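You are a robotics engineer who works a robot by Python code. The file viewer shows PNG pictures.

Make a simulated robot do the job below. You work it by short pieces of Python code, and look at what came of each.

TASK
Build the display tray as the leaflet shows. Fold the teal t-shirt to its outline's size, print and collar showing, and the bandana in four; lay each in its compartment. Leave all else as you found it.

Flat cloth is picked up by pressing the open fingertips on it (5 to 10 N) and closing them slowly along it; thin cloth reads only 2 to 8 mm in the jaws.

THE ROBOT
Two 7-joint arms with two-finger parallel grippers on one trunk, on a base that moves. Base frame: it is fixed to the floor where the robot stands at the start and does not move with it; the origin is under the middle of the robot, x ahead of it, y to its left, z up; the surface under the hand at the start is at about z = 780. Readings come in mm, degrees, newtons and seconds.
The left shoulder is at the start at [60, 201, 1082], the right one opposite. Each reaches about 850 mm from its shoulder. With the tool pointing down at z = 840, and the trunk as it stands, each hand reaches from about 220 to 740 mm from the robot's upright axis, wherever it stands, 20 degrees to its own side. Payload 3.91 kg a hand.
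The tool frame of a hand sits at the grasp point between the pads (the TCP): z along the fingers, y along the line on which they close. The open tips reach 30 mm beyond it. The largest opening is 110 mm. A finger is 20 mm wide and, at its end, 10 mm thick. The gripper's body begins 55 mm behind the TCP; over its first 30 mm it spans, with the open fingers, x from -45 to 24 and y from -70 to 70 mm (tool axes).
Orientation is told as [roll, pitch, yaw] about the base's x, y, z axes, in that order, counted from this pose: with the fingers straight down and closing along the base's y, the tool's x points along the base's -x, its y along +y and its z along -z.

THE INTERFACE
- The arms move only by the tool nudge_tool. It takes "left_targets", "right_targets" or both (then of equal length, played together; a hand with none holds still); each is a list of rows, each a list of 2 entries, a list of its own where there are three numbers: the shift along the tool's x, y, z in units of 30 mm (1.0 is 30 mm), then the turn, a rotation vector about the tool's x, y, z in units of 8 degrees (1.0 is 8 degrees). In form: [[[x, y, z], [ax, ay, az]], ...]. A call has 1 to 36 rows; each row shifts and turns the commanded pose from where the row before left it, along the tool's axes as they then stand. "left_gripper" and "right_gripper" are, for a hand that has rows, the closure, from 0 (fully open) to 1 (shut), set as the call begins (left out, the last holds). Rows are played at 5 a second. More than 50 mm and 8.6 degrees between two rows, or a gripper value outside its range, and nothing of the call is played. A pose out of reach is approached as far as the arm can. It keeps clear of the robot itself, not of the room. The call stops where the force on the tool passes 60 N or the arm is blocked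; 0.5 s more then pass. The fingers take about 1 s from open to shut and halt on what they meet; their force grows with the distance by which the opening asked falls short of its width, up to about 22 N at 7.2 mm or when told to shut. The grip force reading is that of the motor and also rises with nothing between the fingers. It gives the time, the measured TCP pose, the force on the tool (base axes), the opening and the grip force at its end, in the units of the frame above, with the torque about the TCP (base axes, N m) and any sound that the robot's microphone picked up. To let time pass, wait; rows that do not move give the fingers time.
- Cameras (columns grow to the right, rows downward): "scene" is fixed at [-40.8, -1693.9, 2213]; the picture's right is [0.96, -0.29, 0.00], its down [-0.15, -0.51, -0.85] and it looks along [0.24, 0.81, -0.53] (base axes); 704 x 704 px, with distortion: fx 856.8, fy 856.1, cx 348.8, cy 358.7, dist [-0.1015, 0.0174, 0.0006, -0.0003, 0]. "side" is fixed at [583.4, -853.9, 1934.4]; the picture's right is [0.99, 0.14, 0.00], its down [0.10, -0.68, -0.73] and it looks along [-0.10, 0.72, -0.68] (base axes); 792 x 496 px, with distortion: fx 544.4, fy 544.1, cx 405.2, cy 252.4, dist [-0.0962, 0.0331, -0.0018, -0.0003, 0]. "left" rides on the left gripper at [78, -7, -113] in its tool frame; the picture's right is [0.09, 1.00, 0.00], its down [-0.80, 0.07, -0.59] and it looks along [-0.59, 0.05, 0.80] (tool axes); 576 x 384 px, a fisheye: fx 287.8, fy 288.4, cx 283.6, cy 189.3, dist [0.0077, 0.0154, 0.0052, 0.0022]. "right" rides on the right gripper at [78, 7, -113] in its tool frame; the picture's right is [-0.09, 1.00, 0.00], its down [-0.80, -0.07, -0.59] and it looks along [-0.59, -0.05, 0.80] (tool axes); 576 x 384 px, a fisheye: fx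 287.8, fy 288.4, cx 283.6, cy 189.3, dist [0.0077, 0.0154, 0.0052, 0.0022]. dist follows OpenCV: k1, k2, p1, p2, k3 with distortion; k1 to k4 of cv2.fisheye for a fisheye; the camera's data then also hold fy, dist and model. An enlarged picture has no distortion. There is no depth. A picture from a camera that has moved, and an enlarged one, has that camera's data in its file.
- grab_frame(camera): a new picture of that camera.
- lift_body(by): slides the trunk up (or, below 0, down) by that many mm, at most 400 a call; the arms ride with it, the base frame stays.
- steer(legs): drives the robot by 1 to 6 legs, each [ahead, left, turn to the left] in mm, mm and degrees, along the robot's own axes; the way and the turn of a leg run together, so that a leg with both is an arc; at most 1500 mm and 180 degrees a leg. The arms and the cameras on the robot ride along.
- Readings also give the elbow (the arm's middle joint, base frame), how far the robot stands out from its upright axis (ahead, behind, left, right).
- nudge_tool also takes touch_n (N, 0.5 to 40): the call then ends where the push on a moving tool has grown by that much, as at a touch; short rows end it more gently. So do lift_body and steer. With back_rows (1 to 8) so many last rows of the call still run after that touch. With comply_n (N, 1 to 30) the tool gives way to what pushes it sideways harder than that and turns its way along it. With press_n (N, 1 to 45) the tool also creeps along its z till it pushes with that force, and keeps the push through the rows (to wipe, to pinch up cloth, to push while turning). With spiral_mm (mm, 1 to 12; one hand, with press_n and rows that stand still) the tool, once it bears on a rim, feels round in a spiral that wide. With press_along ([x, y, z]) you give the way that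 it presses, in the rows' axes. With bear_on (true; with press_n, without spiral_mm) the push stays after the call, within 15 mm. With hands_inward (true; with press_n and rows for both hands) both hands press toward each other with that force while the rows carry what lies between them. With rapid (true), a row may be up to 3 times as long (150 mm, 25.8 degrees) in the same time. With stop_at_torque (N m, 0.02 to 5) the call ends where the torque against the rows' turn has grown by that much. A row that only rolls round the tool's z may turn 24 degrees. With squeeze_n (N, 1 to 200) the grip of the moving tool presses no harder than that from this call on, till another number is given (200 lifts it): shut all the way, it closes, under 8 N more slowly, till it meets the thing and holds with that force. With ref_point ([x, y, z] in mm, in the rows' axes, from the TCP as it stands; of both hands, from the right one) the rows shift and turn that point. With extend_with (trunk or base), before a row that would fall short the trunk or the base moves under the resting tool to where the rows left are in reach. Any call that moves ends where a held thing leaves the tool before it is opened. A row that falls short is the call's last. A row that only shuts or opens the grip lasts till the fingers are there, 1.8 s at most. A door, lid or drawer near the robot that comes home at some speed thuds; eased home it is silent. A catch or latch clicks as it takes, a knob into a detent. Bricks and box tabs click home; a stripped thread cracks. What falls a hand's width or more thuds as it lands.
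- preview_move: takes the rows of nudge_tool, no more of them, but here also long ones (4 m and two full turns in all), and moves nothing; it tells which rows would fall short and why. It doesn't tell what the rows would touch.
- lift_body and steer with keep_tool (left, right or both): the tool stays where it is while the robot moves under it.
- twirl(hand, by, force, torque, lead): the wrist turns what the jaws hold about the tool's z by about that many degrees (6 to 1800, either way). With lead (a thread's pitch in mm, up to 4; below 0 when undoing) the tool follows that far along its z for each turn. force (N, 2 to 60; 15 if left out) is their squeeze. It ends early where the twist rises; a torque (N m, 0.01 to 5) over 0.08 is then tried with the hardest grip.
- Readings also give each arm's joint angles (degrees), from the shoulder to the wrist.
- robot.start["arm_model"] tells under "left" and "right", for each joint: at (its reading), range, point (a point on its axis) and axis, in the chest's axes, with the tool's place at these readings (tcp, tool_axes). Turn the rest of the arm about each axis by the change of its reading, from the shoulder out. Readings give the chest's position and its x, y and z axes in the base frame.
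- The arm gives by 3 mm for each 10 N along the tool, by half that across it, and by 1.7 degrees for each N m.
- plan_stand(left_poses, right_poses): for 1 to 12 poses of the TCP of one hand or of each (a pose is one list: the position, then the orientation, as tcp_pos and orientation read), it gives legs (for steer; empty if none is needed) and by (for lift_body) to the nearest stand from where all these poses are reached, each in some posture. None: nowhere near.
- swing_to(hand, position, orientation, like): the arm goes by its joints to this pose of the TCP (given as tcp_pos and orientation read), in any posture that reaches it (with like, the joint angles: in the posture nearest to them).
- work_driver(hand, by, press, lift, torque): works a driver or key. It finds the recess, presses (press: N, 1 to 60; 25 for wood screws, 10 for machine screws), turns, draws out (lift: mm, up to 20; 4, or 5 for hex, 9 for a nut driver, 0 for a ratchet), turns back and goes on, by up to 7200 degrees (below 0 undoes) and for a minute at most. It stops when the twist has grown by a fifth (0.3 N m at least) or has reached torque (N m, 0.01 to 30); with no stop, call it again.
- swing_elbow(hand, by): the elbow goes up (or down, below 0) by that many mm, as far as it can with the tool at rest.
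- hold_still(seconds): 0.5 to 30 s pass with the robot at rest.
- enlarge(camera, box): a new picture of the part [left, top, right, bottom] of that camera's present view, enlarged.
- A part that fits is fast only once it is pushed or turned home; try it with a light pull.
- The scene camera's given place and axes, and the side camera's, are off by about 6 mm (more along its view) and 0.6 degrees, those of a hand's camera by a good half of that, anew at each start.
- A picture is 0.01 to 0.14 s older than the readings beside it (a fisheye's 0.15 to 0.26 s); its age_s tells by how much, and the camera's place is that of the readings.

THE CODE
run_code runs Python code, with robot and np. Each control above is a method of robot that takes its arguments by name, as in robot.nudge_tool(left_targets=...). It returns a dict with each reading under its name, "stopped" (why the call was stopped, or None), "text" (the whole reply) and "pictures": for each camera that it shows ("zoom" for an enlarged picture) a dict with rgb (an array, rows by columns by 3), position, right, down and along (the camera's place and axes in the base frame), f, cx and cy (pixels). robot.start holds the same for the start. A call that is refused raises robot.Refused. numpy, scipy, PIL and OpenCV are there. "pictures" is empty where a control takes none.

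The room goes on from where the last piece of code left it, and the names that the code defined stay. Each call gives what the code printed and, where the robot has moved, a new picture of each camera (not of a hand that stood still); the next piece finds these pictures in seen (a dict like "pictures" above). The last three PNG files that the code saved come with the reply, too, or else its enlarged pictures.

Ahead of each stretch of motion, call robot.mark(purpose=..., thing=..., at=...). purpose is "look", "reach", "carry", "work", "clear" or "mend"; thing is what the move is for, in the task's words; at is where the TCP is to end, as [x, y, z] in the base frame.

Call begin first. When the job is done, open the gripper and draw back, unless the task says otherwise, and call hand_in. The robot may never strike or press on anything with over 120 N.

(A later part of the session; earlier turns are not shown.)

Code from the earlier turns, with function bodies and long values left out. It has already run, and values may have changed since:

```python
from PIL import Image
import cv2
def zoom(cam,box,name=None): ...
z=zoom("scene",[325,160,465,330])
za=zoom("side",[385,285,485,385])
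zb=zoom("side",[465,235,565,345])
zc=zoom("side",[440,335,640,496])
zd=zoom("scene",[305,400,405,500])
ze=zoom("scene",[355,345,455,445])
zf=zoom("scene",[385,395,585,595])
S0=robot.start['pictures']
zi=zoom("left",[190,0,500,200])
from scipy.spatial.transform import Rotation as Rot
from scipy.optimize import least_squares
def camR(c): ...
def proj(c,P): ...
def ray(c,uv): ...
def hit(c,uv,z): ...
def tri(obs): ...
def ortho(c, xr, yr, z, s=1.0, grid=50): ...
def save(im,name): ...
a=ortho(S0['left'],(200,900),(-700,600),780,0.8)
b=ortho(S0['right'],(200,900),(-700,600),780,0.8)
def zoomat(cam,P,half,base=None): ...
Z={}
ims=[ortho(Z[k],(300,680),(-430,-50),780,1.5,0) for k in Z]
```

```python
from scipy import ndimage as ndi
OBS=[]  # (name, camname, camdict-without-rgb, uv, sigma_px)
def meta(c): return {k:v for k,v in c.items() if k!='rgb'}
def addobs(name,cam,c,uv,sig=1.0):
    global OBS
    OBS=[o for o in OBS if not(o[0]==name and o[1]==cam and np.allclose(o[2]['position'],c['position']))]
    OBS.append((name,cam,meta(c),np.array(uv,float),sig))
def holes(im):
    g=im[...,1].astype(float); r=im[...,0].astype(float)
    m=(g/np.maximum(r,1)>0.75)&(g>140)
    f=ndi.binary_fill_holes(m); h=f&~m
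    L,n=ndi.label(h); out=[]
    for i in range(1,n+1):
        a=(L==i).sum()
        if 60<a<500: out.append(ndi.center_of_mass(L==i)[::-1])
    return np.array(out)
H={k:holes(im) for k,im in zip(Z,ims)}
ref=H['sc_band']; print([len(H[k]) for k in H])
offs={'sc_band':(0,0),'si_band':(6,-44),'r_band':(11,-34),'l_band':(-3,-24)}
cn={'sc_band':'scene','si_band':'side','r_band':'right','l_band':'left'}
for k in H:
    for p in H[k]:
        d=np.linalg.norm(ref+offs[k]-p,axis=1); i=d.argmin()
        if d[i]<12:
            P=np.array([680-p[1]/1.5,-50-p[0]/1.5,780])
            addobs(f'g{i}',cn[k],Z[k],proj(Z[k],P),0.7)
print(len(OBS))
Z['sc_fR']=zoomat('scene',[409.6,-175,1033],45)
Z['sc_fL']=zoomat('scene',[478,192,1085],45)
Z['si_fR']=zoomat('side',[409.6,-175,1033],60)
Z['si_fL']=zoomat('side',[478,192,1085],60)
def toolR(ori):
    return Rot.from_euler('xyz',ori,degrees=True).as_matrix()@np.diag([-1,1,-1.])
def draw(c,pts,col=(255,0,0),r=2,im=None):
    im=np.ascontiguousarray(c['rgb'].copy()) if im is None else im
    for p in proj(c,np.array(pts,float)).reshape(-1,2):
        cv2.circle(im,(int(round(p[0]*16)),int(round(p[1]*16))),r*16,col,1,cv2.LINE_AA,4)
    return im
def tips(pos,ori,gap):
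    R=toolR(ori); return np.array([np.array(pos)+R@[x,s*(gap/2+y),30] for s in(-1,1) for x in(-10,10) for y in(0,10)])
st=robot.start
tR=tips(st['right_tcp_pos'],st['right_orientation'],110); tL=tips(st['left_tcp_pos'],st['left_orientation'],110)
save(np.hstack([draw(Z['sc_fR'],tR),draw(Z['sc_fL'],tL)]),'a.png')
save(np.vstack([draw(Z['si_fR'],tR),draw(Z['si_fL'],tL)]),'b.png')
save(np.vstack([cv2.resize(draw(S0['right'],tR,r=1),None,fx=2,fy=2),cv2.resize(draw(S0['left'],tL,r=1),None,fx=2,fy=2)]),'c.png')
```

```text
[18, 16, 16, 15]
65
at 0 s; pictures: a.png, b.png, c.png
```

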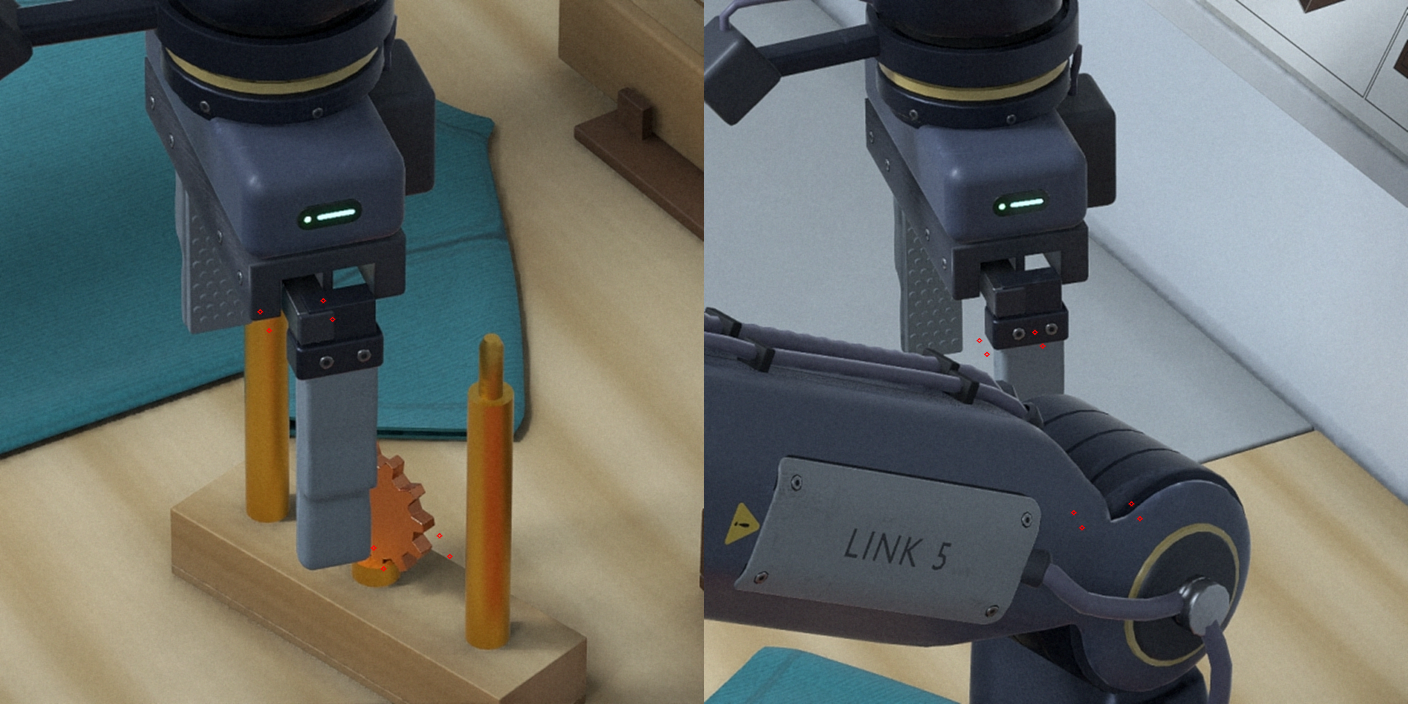

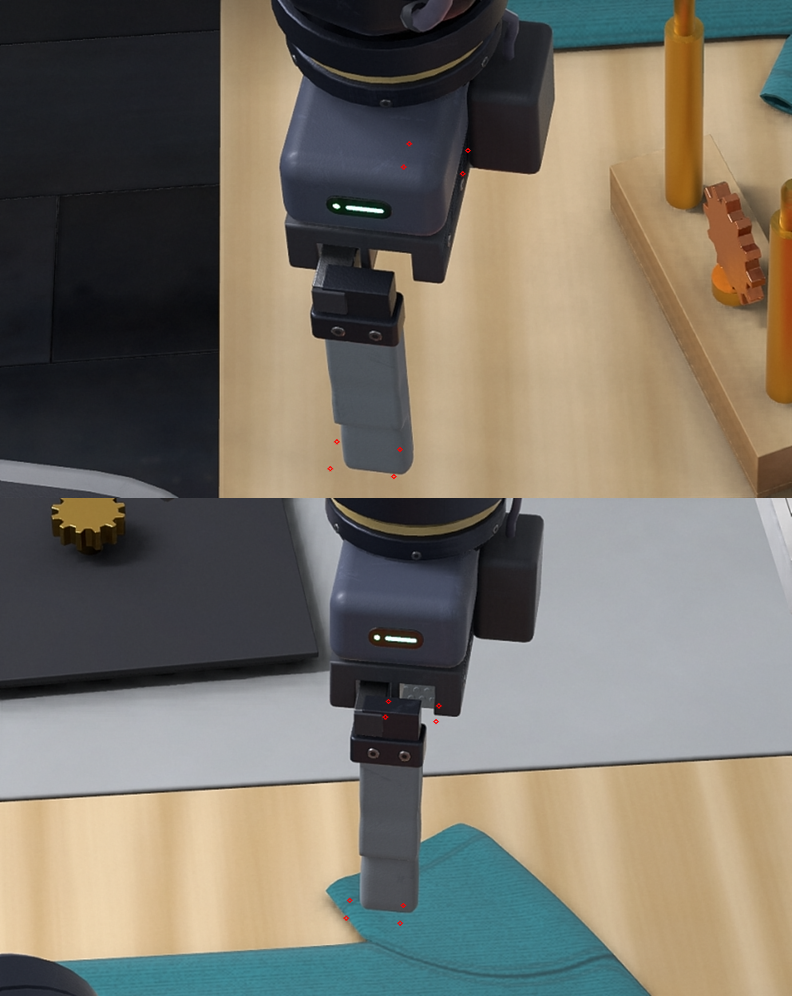

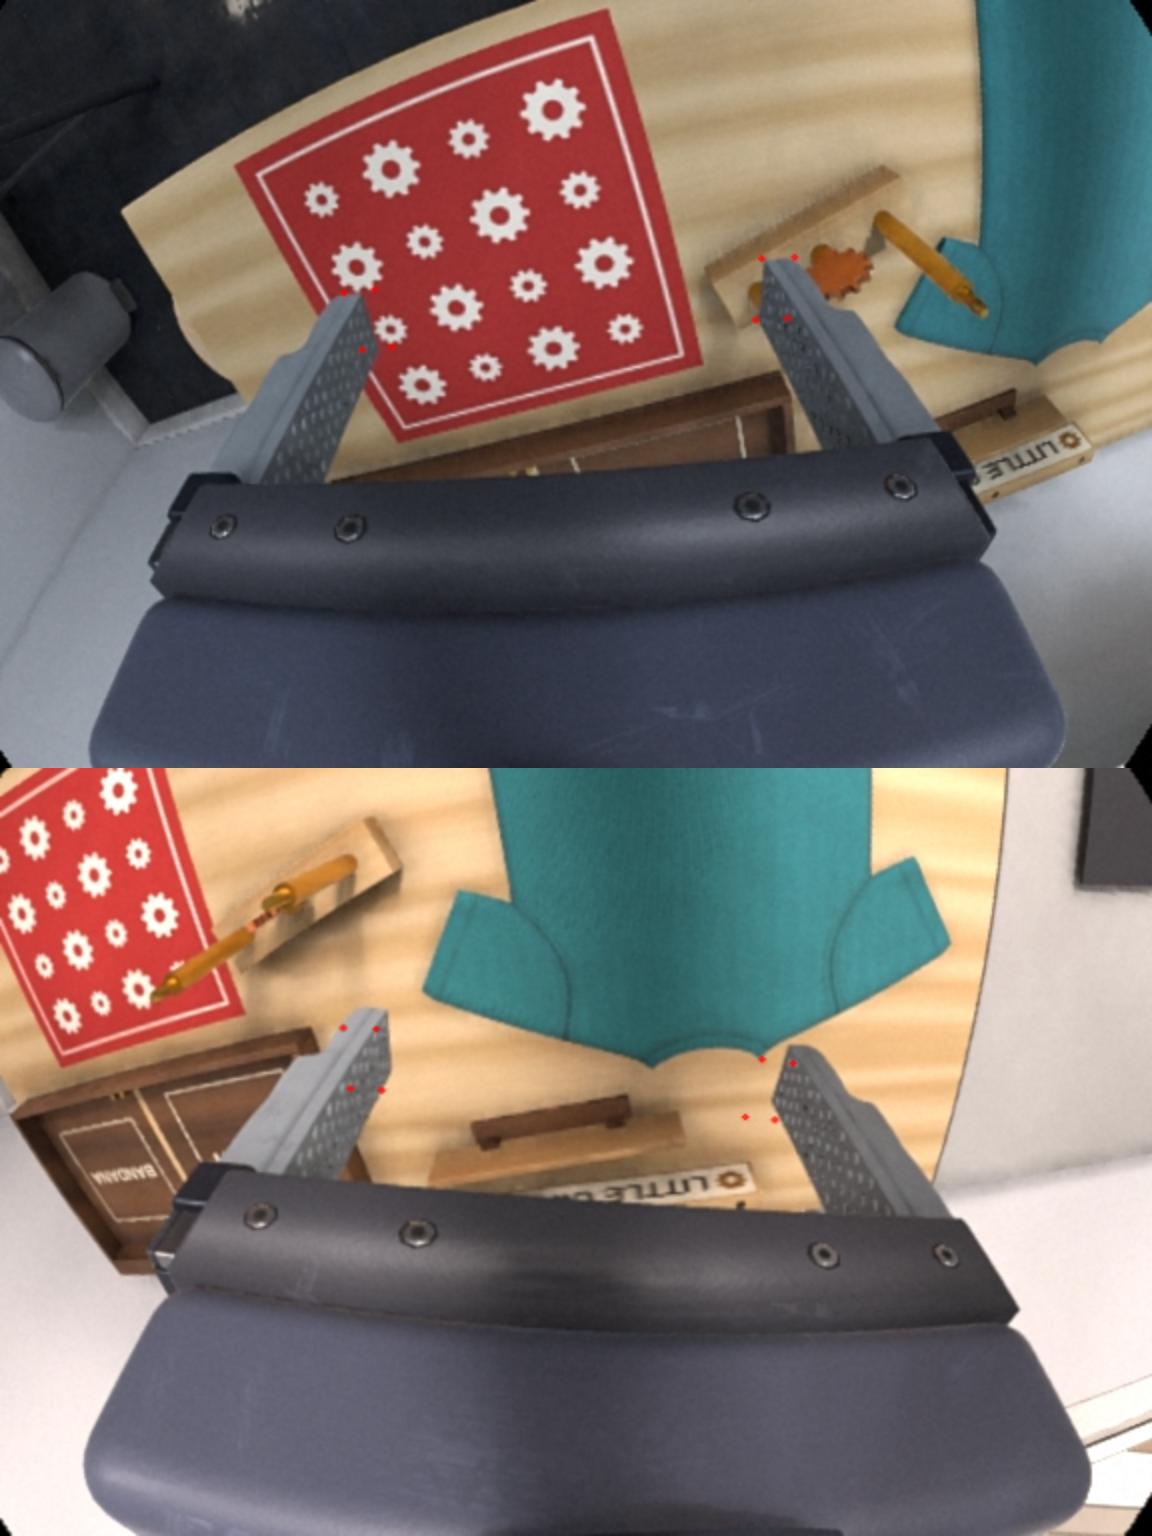

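```python
Z['r_f1']=zoom('right',[125,120,225,220]); Z['r_f2']=zoom('right',[345,105,445,205])
Z['l_f1']=zoom('left',[135,100,235,200]); Z['l_f2']=zoom('left',[360,115,460,215])
def gridim(im,step=50):
    im=np.ascontiguousarray(im.copy()); ov=im.copy()
    for x in range(0,im.shape[1],step):
        cv2.line(ov,(x,0),(x,im.shape[0]),(0,255,255),1)
    for y in range(0,im.shape[0],step):
        cv2.line(ov,(0,y),(im.shape[1],y),(0,255,255),1)
    im=cv2.addWeighted(im,0.8,ov,0.2,0)
    for x in range(0,im.shape[1],step*2): cv2.putText(im,str(x),(x+2,10),0,0.35,(255,255,0),1)
    for y in range(0,im.shape[0],step*2): cv2.putText(im,str(y),(2,y+10),0,0.35,(255,255,0),1)
    return im
save(np.hstack([draw(Z['r_f1'],tR),draw(Z['r_f2'],tR)]),'a.png')
save(np.hstack([draw(Z['l_f1'],tL),draw(Z['l_f2'],tL)]),'b.png')
```

```text
at 0 s; pictures: a.png, b.png
```

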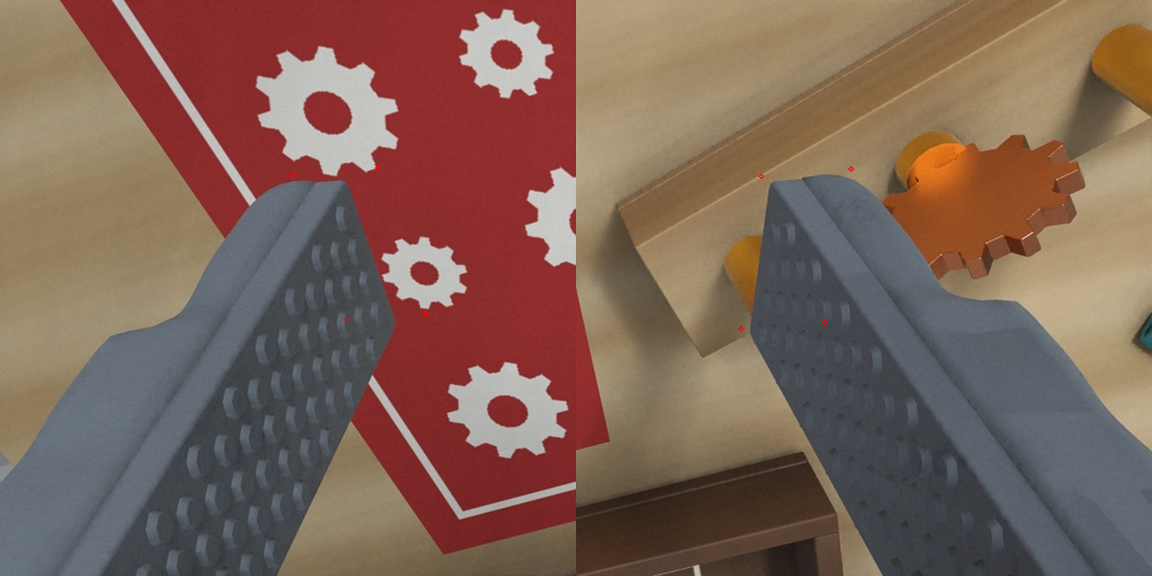

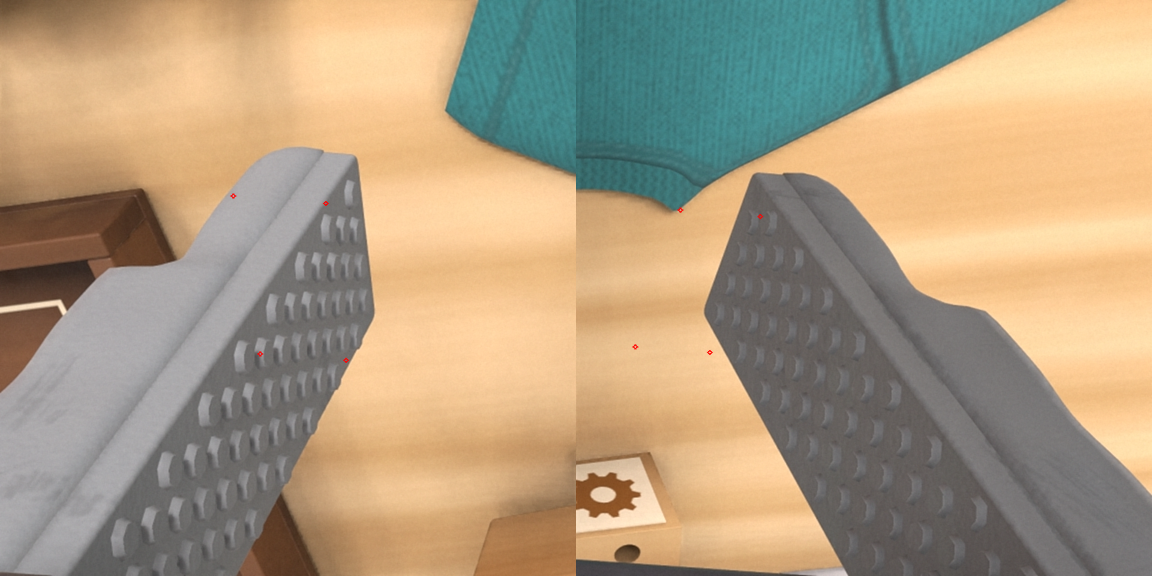

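```python
Z['l_a']=zoom('left',[60,10,260,170]); Z['l_b']=zoom('left',[200,110,400,230]); Z['l_c']=zoom('left',[0,110,160,260]); Z['r_a']=zoom('right',[400,60,576,230])
save(np.hstack([Z['l_a']['rgb'],Z['l_b']['rgb']]),'a.png')
save(np.hstack([Z['l_c']['rgb'],Z['r_a']['rgb']]),'b.png')
```

```text
at 0 s; pictures: a.png, b.png
```

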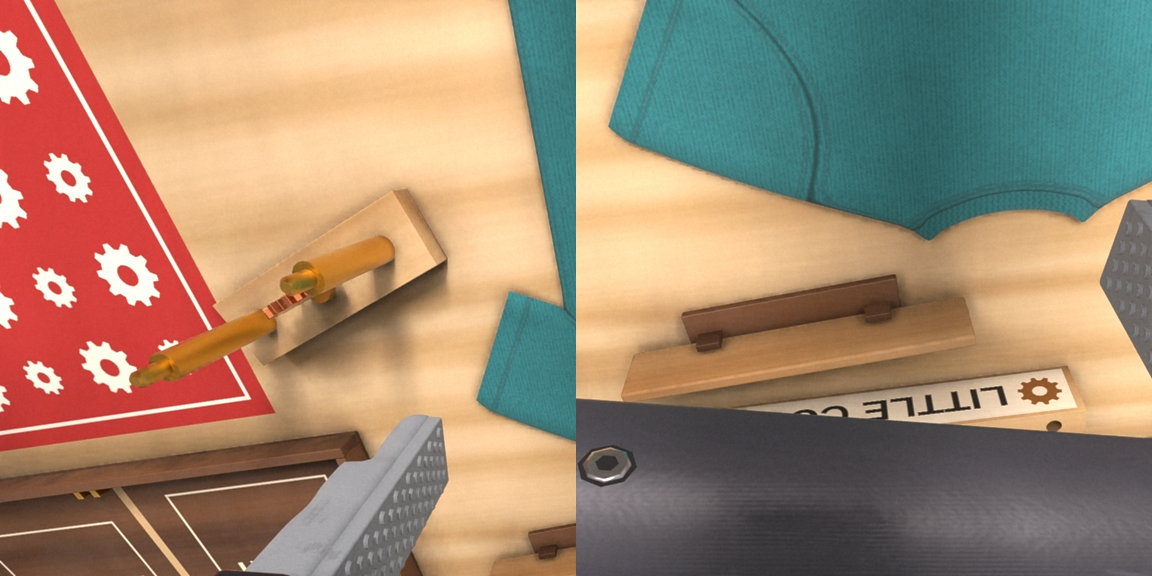

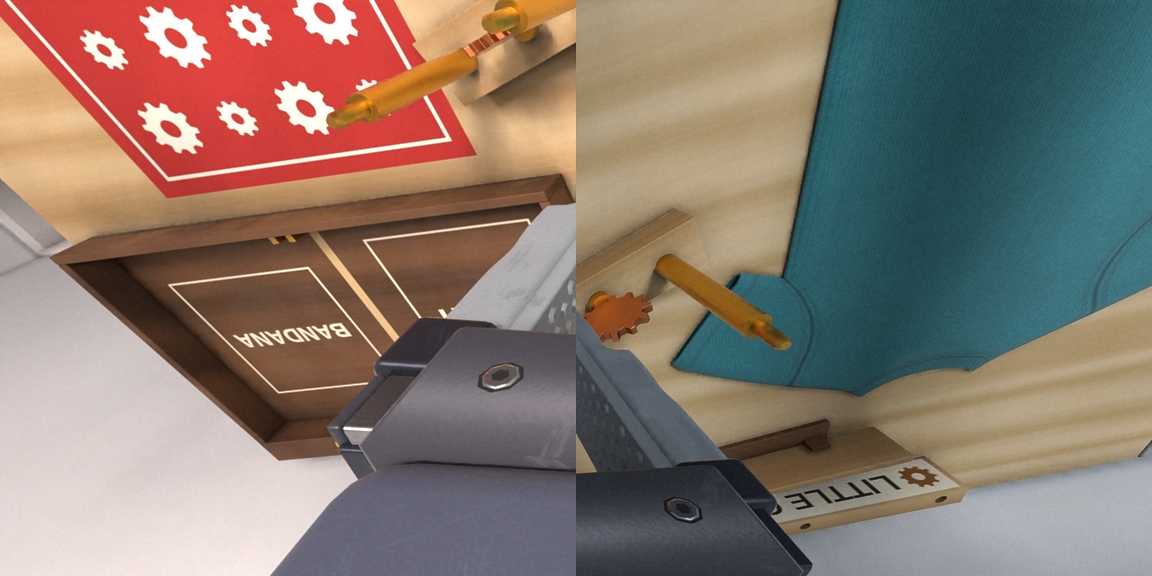

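```python
def A(cam,c,d,sig=1.5):
    for n,uv in d.items(): addobs(n,cam,c,uv,sig)
A('side',zc,dict(T_fl=(206,105),T_bl=(407,90),T_br=(457,244),T_fr=(240,261),B_fl=(281,339),B_bl=(459,324),K_l=(474,116),K_r=(577,402),TR_fl=(163,49)),1)
A('scene',zf,dict(T_fl=(87,228),T_bl=(270,159),T_br=(386,261),T_fr=(199,336),B_fl=(273,381),B_bl=(423,318),B_br=(546,427),B_fr=(393,496),K_l=(349,148),K_r=(557,323),TR_fl=(23,184),TR_fr=(366,518),TR_br=(659,392)),1)
A('left',Z['l_c'],dict(T_fr=(364,240),T_fl=(528,220),B_fl=(308,267),B_fr=(169,285),B_br=(278,393),TR_fr=(50,258),TR_br=(278,461)),1)
A('side',zb,dict(H_l=(390,68),H_m=(438,198),H_r=(493,344),SG_l=(370,98),SB_l=(261,221),SB_r=(322,387),C_r=(221,207),C_l=(197,105)))
A('scene',ze,dict(H_l=(229,133),H_m=(389,264),H_r=(561,404),SG_l=(211,189),SB_l=(142,381),SB_r=(346,540),C_r=(69,378)))
A('left',Z['l_b'],dict(H_l=(477,426),SG_l=(464,391),SB_l=(319,277),SB_r=(106,315),C_r=(354,239),C_l=(510,221)))
A('right',Z['r_a'],dict(H_l=(365,499),H_m=(229,526),SG_l=(342,475),SB_l=(250,421),C_r=(285,395),C_l=(398,371),SR_o=(95,365),SR_i=(163,275),PA=(207,343),BK_fl=(117,217)))
A('side',za,dict(SR_o=(488,211),SR_i=(343,153),PA=(284,76),PB=(366,222),BK_fl=(228,208),BK_fr=(338,427),BK_br=(420,400)),2)
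A('scene',zd,dict(SR_o=(443,270),PB=(419,186),BK_fl=(131,338),BK_fr=(427,508),BK_br=(504,453)),2)
A('left',Z['l_a'],dict(SR_o=(477,400),SR_i=(510,292),PA=(290,284),PB=(138,379),BK_fl=(394,191),BK_br=(265,364)))
A('right',Z['r_f2'],dict(BK_fr=(61,246),BK_br=(127,357)),2)
CTRL=[]  # (cam, meta, uv, P, sigma_mm)
def tp(pos,ori,q): return np.array(pos)+toolR(ori)@np.array(q,float)
pR,oR,pL,oL=st['right_tcp_pos'],st['right_orientation'],st['left_tcp_pos'],st['left_orientation']
g=55.3
for cam,zk,p,o,uv,q in [('right','r_f1',pR,oR,(347,179),(10,-g,30)),('right','r_f1',pR,oR,(397,326),(-10,-g,30)),('right','r_f2',pR,oR,(196,181),(10,g,30)),('right','r_f2',pR,oR,(173,333),(-10,g,30)),
    ('left','l_f1',pL,oL,(357,155),(10,-g,30)),('left','l_f1',pL,oL,(375,317),(-10,-g,30)),('left','l_f2',pL,oL,(177,172),(10,g,30)),('left','l_f2',pL,oL,(127,312),(-10,g,30))]:
    CTRL.append((cam,meta(Z[zk]),np.array(uv,float),tp(p,o,q),0.4))
for cam,zk,p,o,uv,q in [('scene','sc_fR',pR,oR,(337,566),(0,-64,29)),('scene','sc_fR',pR,oR,(190,335),(10,g,30)),('scene','sc_fL',pL,oL,(259,351),(-10,g,30)),
    ('side','si_fR',pR,oR,(375,473),(0,-64,29)),('side','si_fL',pL,oL,(388,413),(0,-64,29))]:
    CTRL.append((cam,meta(Z[zk]),np.array(uv,float),tp(p,o,q),1.0))
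CAMS=['scene','side','left','right']
CAL={k:np.zeros(6) for k in CAMS}
def fix(c,cam,x=None):
    x=CAL[cam] if x is None else x
    R=camR(c); d=dict(c)
    d['position']=np.array(c['position'],float)+R.T@x[:3]
    R2=Rot.from_rotvec(np.radians(x[3:])).as_matrix()@R
    d['right'],d['down'],d['along']=R2
    return d
ZFIX={}
def BA(verbose=True):
    global PT
    names=sorted({o[0] for o in OBS}); names=[n for n in names if sum(o[0]==n for o in OBS)>=2]
    P0=np.array([tri([(fix(o[2],o[1]),o[3]) for o in OBS if o[0]==n])[0] for n in names])
    ix={n:i for i,n in enumerate(names)}
    oo=[o for o in OBS if o[0] in ix]
    def prep(cam,c,uv): R=camR(c); return CAMS.index(cam),np.array(c['position'],float),R,R@ray(c,uv)
    pre=[prep(o[1],o[2],o[3]) for o in oo]+[prep(o[0],o[1],o[2]) for o in CTRL]
    ci=np.array([p[0] for p in pre]); pos=np.array([p[1] for p in pre]); RR=np.array([p[2] for p in pre]); dd=np.array([p[3] for p in pre])
    pi=np.array([ix[o[0]] for o in oo]); PC=np.array([o[3] for o in CTRL])
    rng=np.linalg.norm(np.vstack([P0[pi],PC])-pos,axis=1)
    sig=np.array([np.hypot(o[4]/o[2]['f']*r,0.25) for o,r in zip(oo,rng)]+[o[4] for o in CTRL])
    gi=[ix[n] for n in names if n[0]=='g' and n[1:].isdigit()]; ti=[ix[n] for n in names if n[:2] in('T_','B_')]
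    pri=np.array([[5,5,8,.6,.6,.6]]*2+[[3,3,4,.35,.35,.35]]*2)
    def f(x,full=False):
        cal=x[:24].reshape(4,6); P=x[24:].reshape(-1,3)
        Q=np.vstack([P[pi],PC]); q=np.einsum('nij,nj->ni',RR,Q-pos)-cal[ci,:3]
        dR=Rot.from_rotvec(np.radians(cal[:,3:])).as_matrix()
        q=np.einsum('nij,nj->ni',dR[ci],q)
        e=np.cross(q,dd)
        if full: return np.linalg.norm(e,axis=1)
        ex=[(P[ix[n],2]-z)/s for n,(z,s) in ZFIX.items() if n in ix]
        return np.concatenate([(e/sig[:,None]).ravel(),(cal/pri).ravel(),(P[gi,2]-P[gi,2].mean())/0.2,(P[ti,2]-P[ti,2].mean())/0.2,ex])
    x0=np.concatenate([np.concatenate([CAL[k] for k in CAMS]),P0.ravel()])
    s=least_squares(f,x0,loss='soft_l1',x_scale='jac')
    for i,k in enumerate(CAMS): CAL[k]=s.x[6*i:6*i+6]
    PT={n:s.x[24:].reshape(-1,3)[i] for n,i in ix.items()}
    e=f(s.x,True)
    if verbose:
        for k in CAMS: print(k,np.round(CAL[k],2).tolist())
        for n in names:
            if not(n[0]=='g' and n[1:].isdigit()) or n=='g0': print(n,PT[n],e[:len(oo)][pi==ix[n]])
        print('ctrl',e[len(oo):]); print('gear z',np.array([PT[n][2] for n in names if n[0]=='g' and n[1:].isdigit()]))
BA()
```

```text
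scene [2.77, 1.7, 1.97, -0.09, -0.59, -0.13]
side [1.52, -0.11, 10.43, 0.12, 0.29, -0.26]
left [-4.95, 3.69, 6.41, 0.07, 0.3, 0.21]
right [0.51, -2.61, 5.04, 0.34, -0.22, -0.19]
BK_br [550.2 -62.3 806.5] [0.5 0.2 0.7 0.2]
BK_fl [437.6  45.  805.8] [0.5 0.3 0.1 0.3]
BK_fr [512.3 -84.2 806.9] [0.7 0.7 0.2]
B_bl [ 845.4 -221.5  788.1] [0.3 0.2]
B_br [ 875.7 -353.   788.2] [0.3 1.2]
B_fl [ 712.4 -252.3  788.1] [0.3 0.3 0.5]
B_fr [ 743.3 -383.7  788.1] [0.2 0.6]
C_l [606.2 358.6 779.8] [0.5 0.2 1.6]
C_r [626.6 268.5 779.2] [2.5 0.2 0.3 2.8]
H_l [729.2 361.7 825.6] [0.5 0.2 0.3 1. ]
H_m [759.1 246.5 825.1] [0.2 0.1 0.4]
H_r [789.1 130.4 825.2] [0. 0.]
K_l [863.9 -50.  814.8] [0.2 0.1]
K_r [ 917.  -285.2  817.2] [0.3 0.3]
PA [468.2  35.  926.7] [0.5 0.4 0.4]
PB [518.8 -51.3 927.8] [0.2 0.2 0.6]
SB_l [652.6 250.7 784.3] [0.3 0.1 0.2 1.5]
SB_r [693.8 118.6 785.4] [0.8 0.7 1.1]
SG_l [719.4 355.9 802.3] [0.5 0.2 0.4 1.1]
SR_i [491.9 108.5 784.7] [0.7 0.2 0.2]
SR_o [573.9  80.2 782.3] [0.2 0.8 0.2 1.6]
TR_br [ 950.9 -369.5  815.6] [0.3 1.1]
TR_fl [607.1 -16.7 813.3] [0.2 0.1]
TR_fr [ 701.2 -423.8  817.3] [0.3 1. ]
T_bl [815.9 -12.6 788.1] [0.4 0.5]
T_br [ 848.3 -153.9  788.1] [0.3 0.3]
T_fl [647.4 -51.1 788.1] [0.  0.5 0.4]
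T_fr [ 680.2 -192.3  788.1] [0.3 0.5 0.7]
g0 [ 597.1 -306.   780.1] [0.1 0.  0.2 0.1]
ctrl [0.2 0.2 0.3 0.4 0.3 0.2 0.3 0.4 0.9 0.3 0.3 1.3 1.1]
gear z [780.1 780.1 780.1 780.1 780.1 780.1 780.1 780.1 780.1 780.1 780.1 780.1 780.1 780.1 780.1 780.1]
at 0 s; pictures: none, as the robot has not moved
```

```python
Z['sc_shelf']=zoom('scene',[370,260,490,380]); Z['si_shelf']=zoom('side',[470,180,620,275]); Z['sc_corner']=zoom('scene',[420,480,640,704])
```

```text
at 0 s; pictures: 032_zoom.png, 033_zoom.png, 034_zoom.png
```

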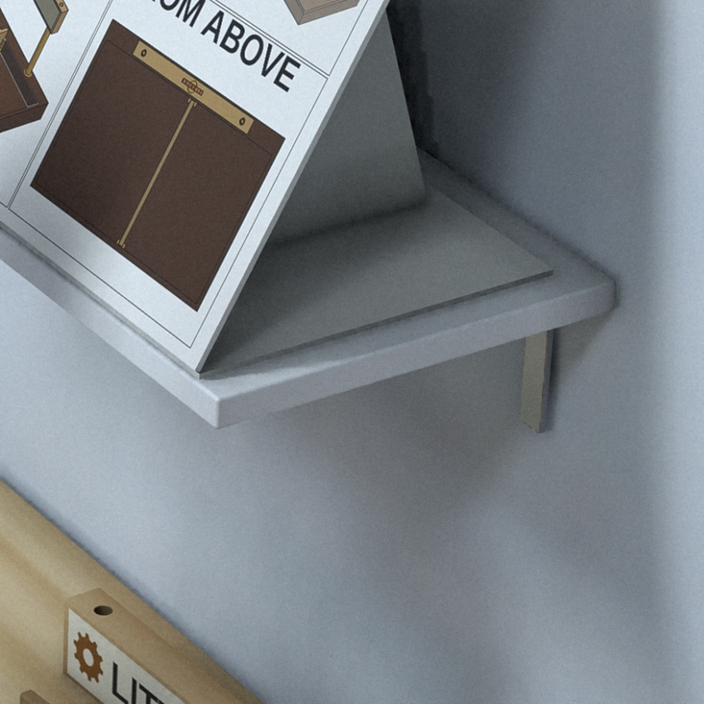

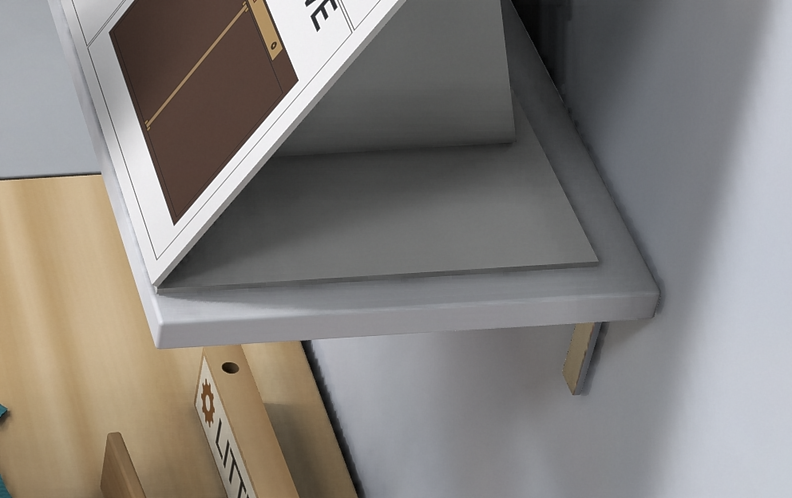

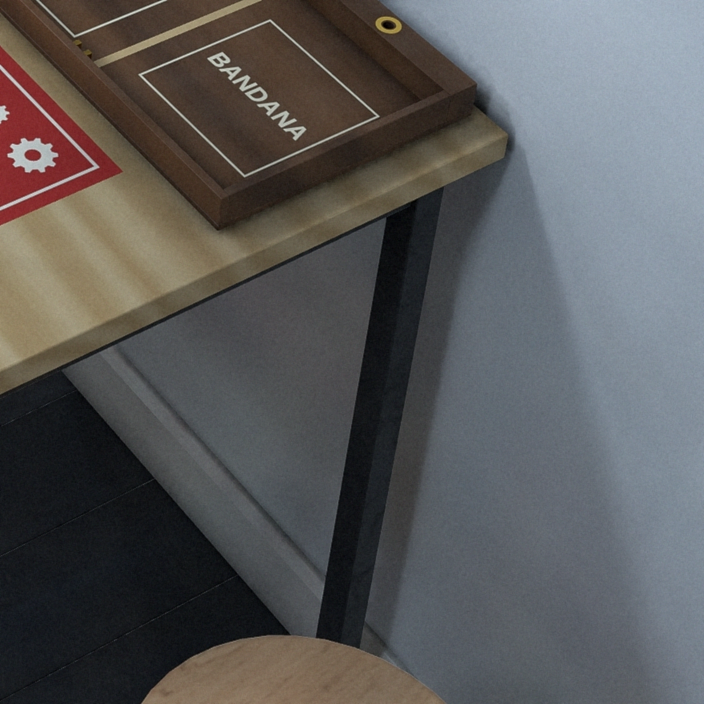

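```python
TH=13.0
def Rz(a): return Rot.from_euler('z',a,degrees=True).as_matrix()
def U(P): return np.asarray(P,float)@Rz(TH)      # base -> table frame (u,v,z)
def Bs(Q): return np.asarray(Q,float)@Rz(TH).T   # table frame -> base
def T2(a,ua,b,ub,ca='scene',cb='side'):
    P,r=tri([(fix(a,ca),ua),(fix(b,cb),ub)]); return U(P),r
a,b=Z['sc_shelf'],Z['si_shelf']
print('shelf front bottom',T2(a,(218,429),b,(160,349)))
print('shelf front top',T2(a,(218,398),b,(158,324)))
print('shelf back bottom',T2(a,(615,306),b,(656,316)))
print('bracket tip',T2(a,(539,433),b,(574,394)))
print('easel back',T2(a,(552,271),b,(598,261)))
print('leaflet top right',T2(z,(611,231),zoom('side',[450,30,610,240]),(541,231)))
c=fix(Z['sc_corner'],'scene')
print('table back corner',U(hit(c,(507,134),780)))
print('baseboard foot',U(hit(c,(65,375),0)),U(hit(c,(285,632),0)))
sc=fix(S0['scene'],'scene'); si=fix(S0['side'],'side')
print('table front corner',U(hit(sc,(382,617),780)), U(hit(si,(341,221),780)),U(hit(si,(342,480),780)))
for n in PT:
    if not(n[0]=='g' and n[1:].isdigit()): print(n,U(PT[n]))
def orthoU(c,ur,vr,z,s=1.0,grid=50):
    d=dict(c); R=Rz(TH)
    for k in('position','right','down','along'): d[k]=np.array(c[k])@R
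    return ortho(d,ur,vr,z,s,grid)
save(orthoU(sc,(150,900),(-700,500),780,1.0),'a.png')
save(orthoU(sc,(-400,900),(-900,700),60,0.6,100),'b.png')
```

```text
shelf front bottom (array([ 654. , -105.5, 1122.4]), array([0., 0.]))
shelf front top (array([ 649.9, -110.4, 1141.4]), array([0., 0.]))
shelf back bottom (array([ 866.6, -107.6, 1125.5]), array([0.1, 0.1]))
bracket tip (array([ 864.8,  -63.6, 1037.8]), array([0.2, 0.2]))
easel back (array([ 845.4,  -86.7, 1139.6]), array([0.3, 0.3]))
leaflet top right (array([ 805.4,  -83.9, 1401.5]), array([0.5, 0.5]))
table back corner [ 855.5 -602.9  780. ]
baseboard foot [852.9 -77.8   0. ] [ 850.2 -460.1    0. ]
table front corner [ 277.  -602.2  780. ] [275.7 425.7 780. ] [ 277.  -444.7  780. ]
BK_br [ 522.1 -184.5  806.5]
BK_fl [436.5 -54.6 805.8]
BK_fr [ 480.2 -197.3  806.9]
B_bl [ 773.9 -406.   788.1]
B_br [ 773.8 -541.   788.2]
B_fl [ 637.4 -406.1  788.1]
B_fr [ 638.  -541.   788.1]
C_l [671.3 213.1 779.8]
C_r [671.  120.6 779.2]
H_l [791.9 188.4 825.6]
H_m [795.   69.4 825.1]
H_r [798.2 -50.4 825.2]
K_l [ 830.5 -243.   814.8]
K_r [ 829.4 -484.1  817.2]
PA [464.1 -71.3 926.7]
PB [ 494.  -166.7  927.8]
SB_l [692.3  97.4 784.3]
SB_r [702.7 -40.5 785.4]
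SG_l [781.1 184.9 802.3]
SR_i [503.7  -5.  784.7]
SR_o [577.2 -51.  782.3]
TR_br [ 843.4 -573.9  815.6]
TR_fl [ 587.8 -152.9  813.3]
TR_fr [ 587.9 -570.7  817.3]
T_bl [ 792.2 -195.8  788.1]
T_br [ 791.9 -340.8  788.1]
T_fl [ 619.3 -195.4  788.1]
T_fr [ 619.5 -340.4  788.1]
at 0 s; pictures: a.png, b.png
```

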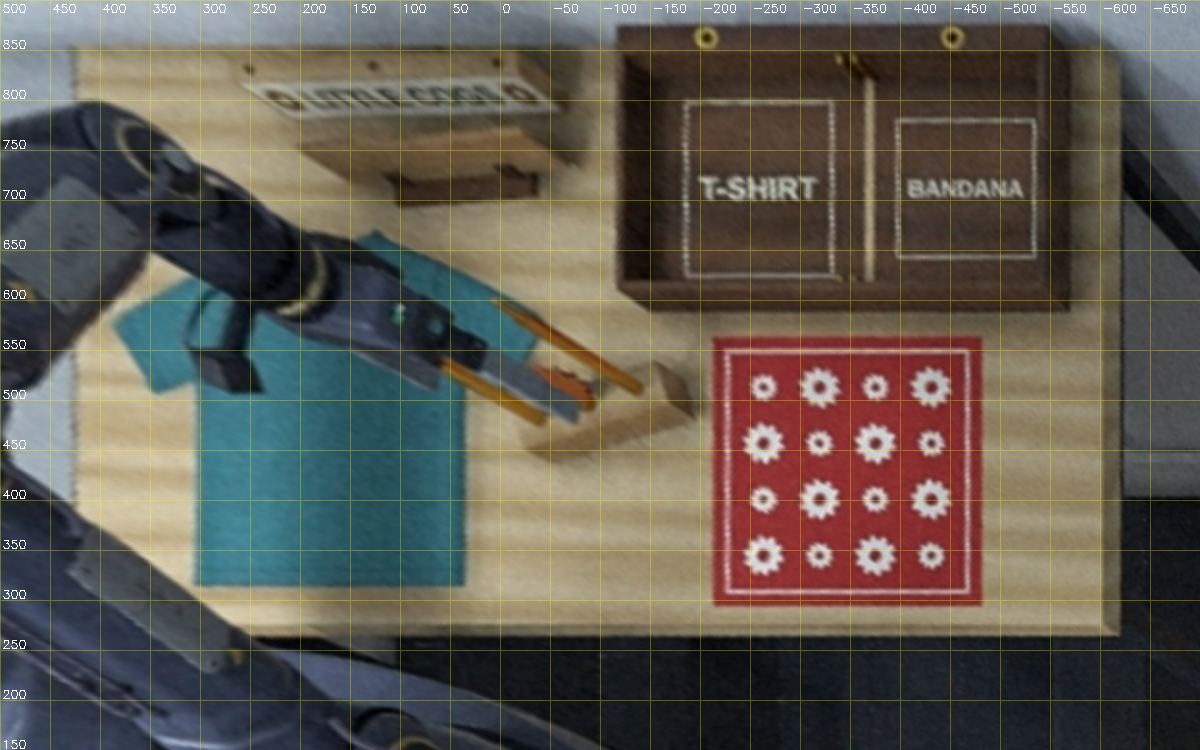

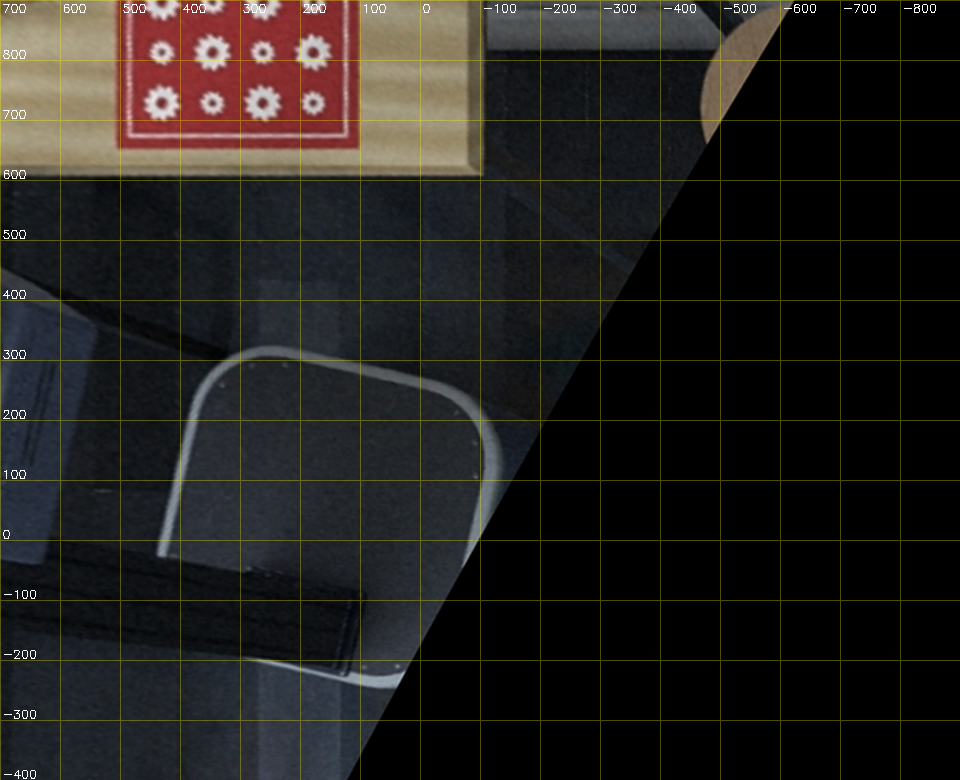

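```python
Z['sc_div']=zoomat('scene',Bs([720,30,810])+[-25,0,0],50); Z['si_div']=zoomat('side',Bs([720,30,810]),66)
Z['sc_slot']=zoomat('scene',Bs([710,-371,800])+[-25,0,0],55); Z['si_slot']=zoomat('side',Bs([710,-371,800])+[8,0,0],66)
def up(im,s): return cv2.resize(im,None,fx=s,fy=s,interpolation=cv2.INTER_CUBIC)
save(up(Z['sc_div']['rgb'],1.5),'a.png'); save(up(Z['si_div']['rgb'],1.5),'b.png')
```

```text
at 0 s; pictures: a.png, b.png
```

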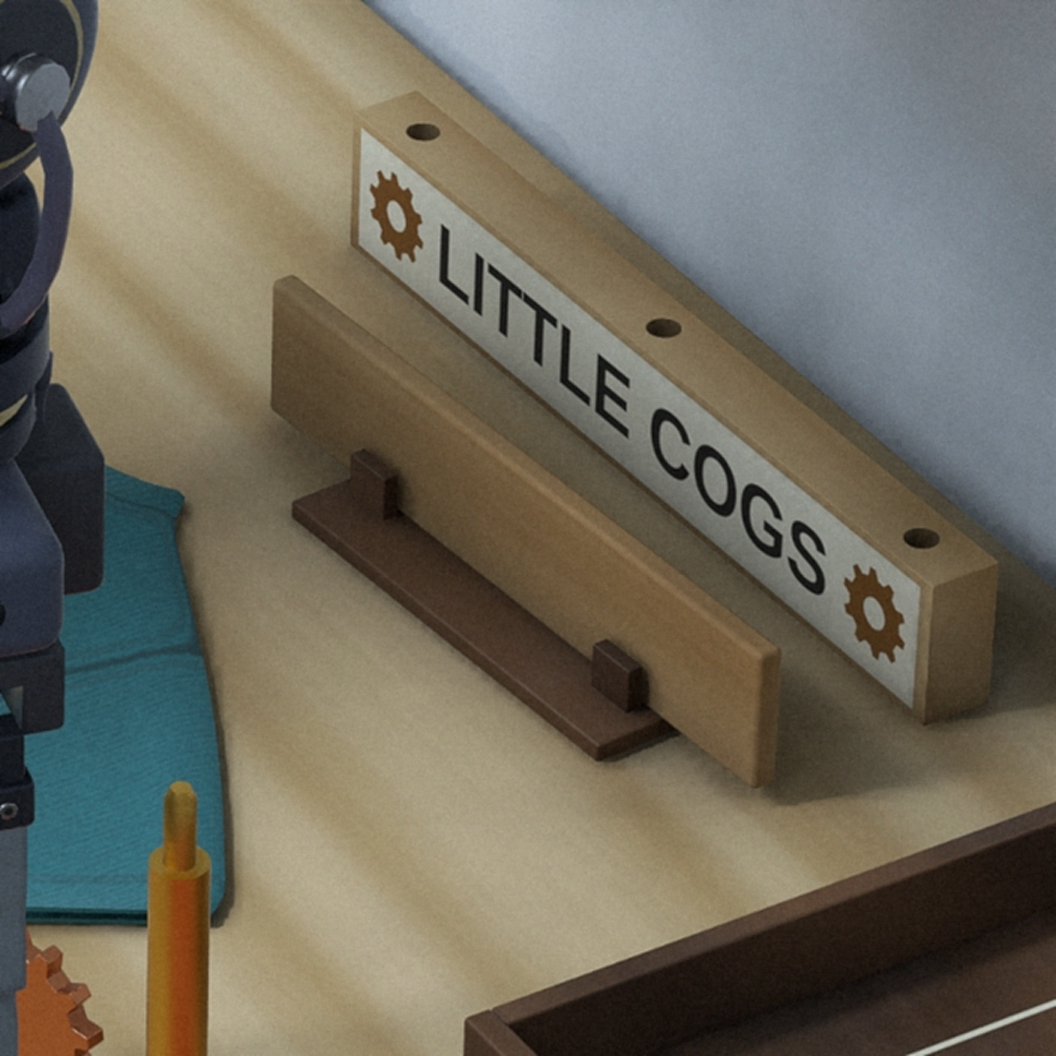

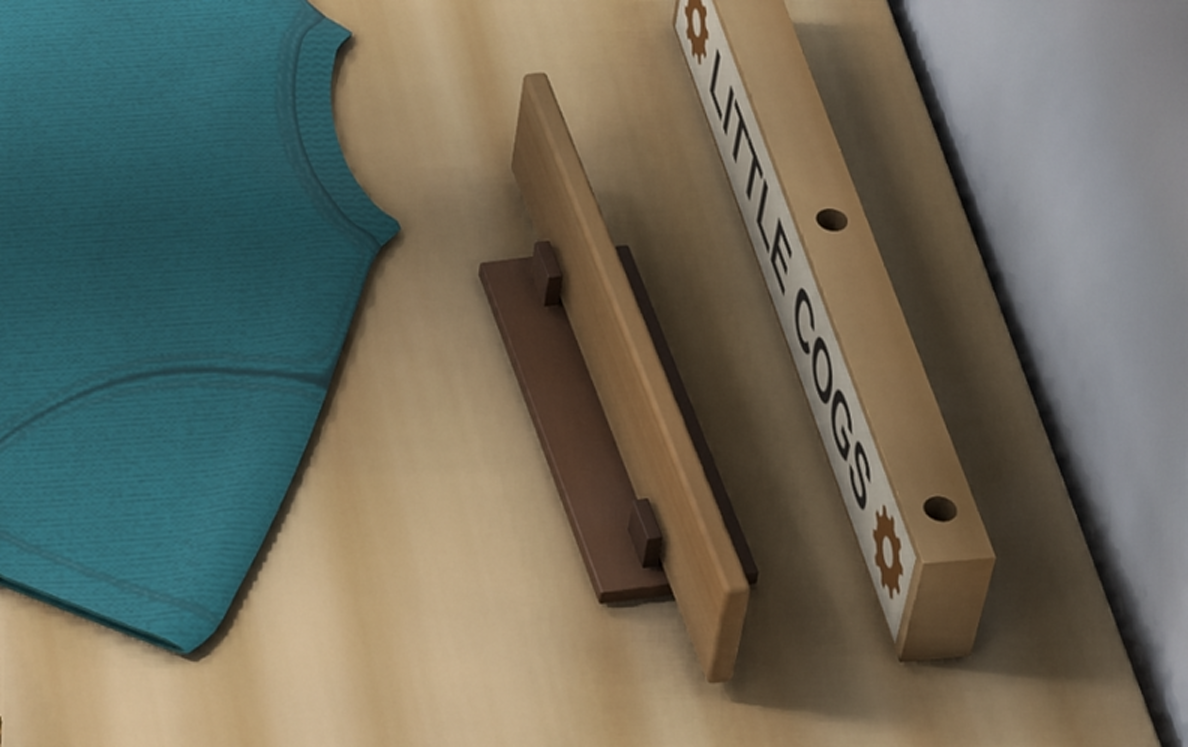

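```python
save(up(Z['sc_slot']['rgb'],1.5),'a.png'); save(up(Z['si_slot']['rgb'],1.5),'b.png')
```

```text
at 0 s; pictures: a.png, b.png
```

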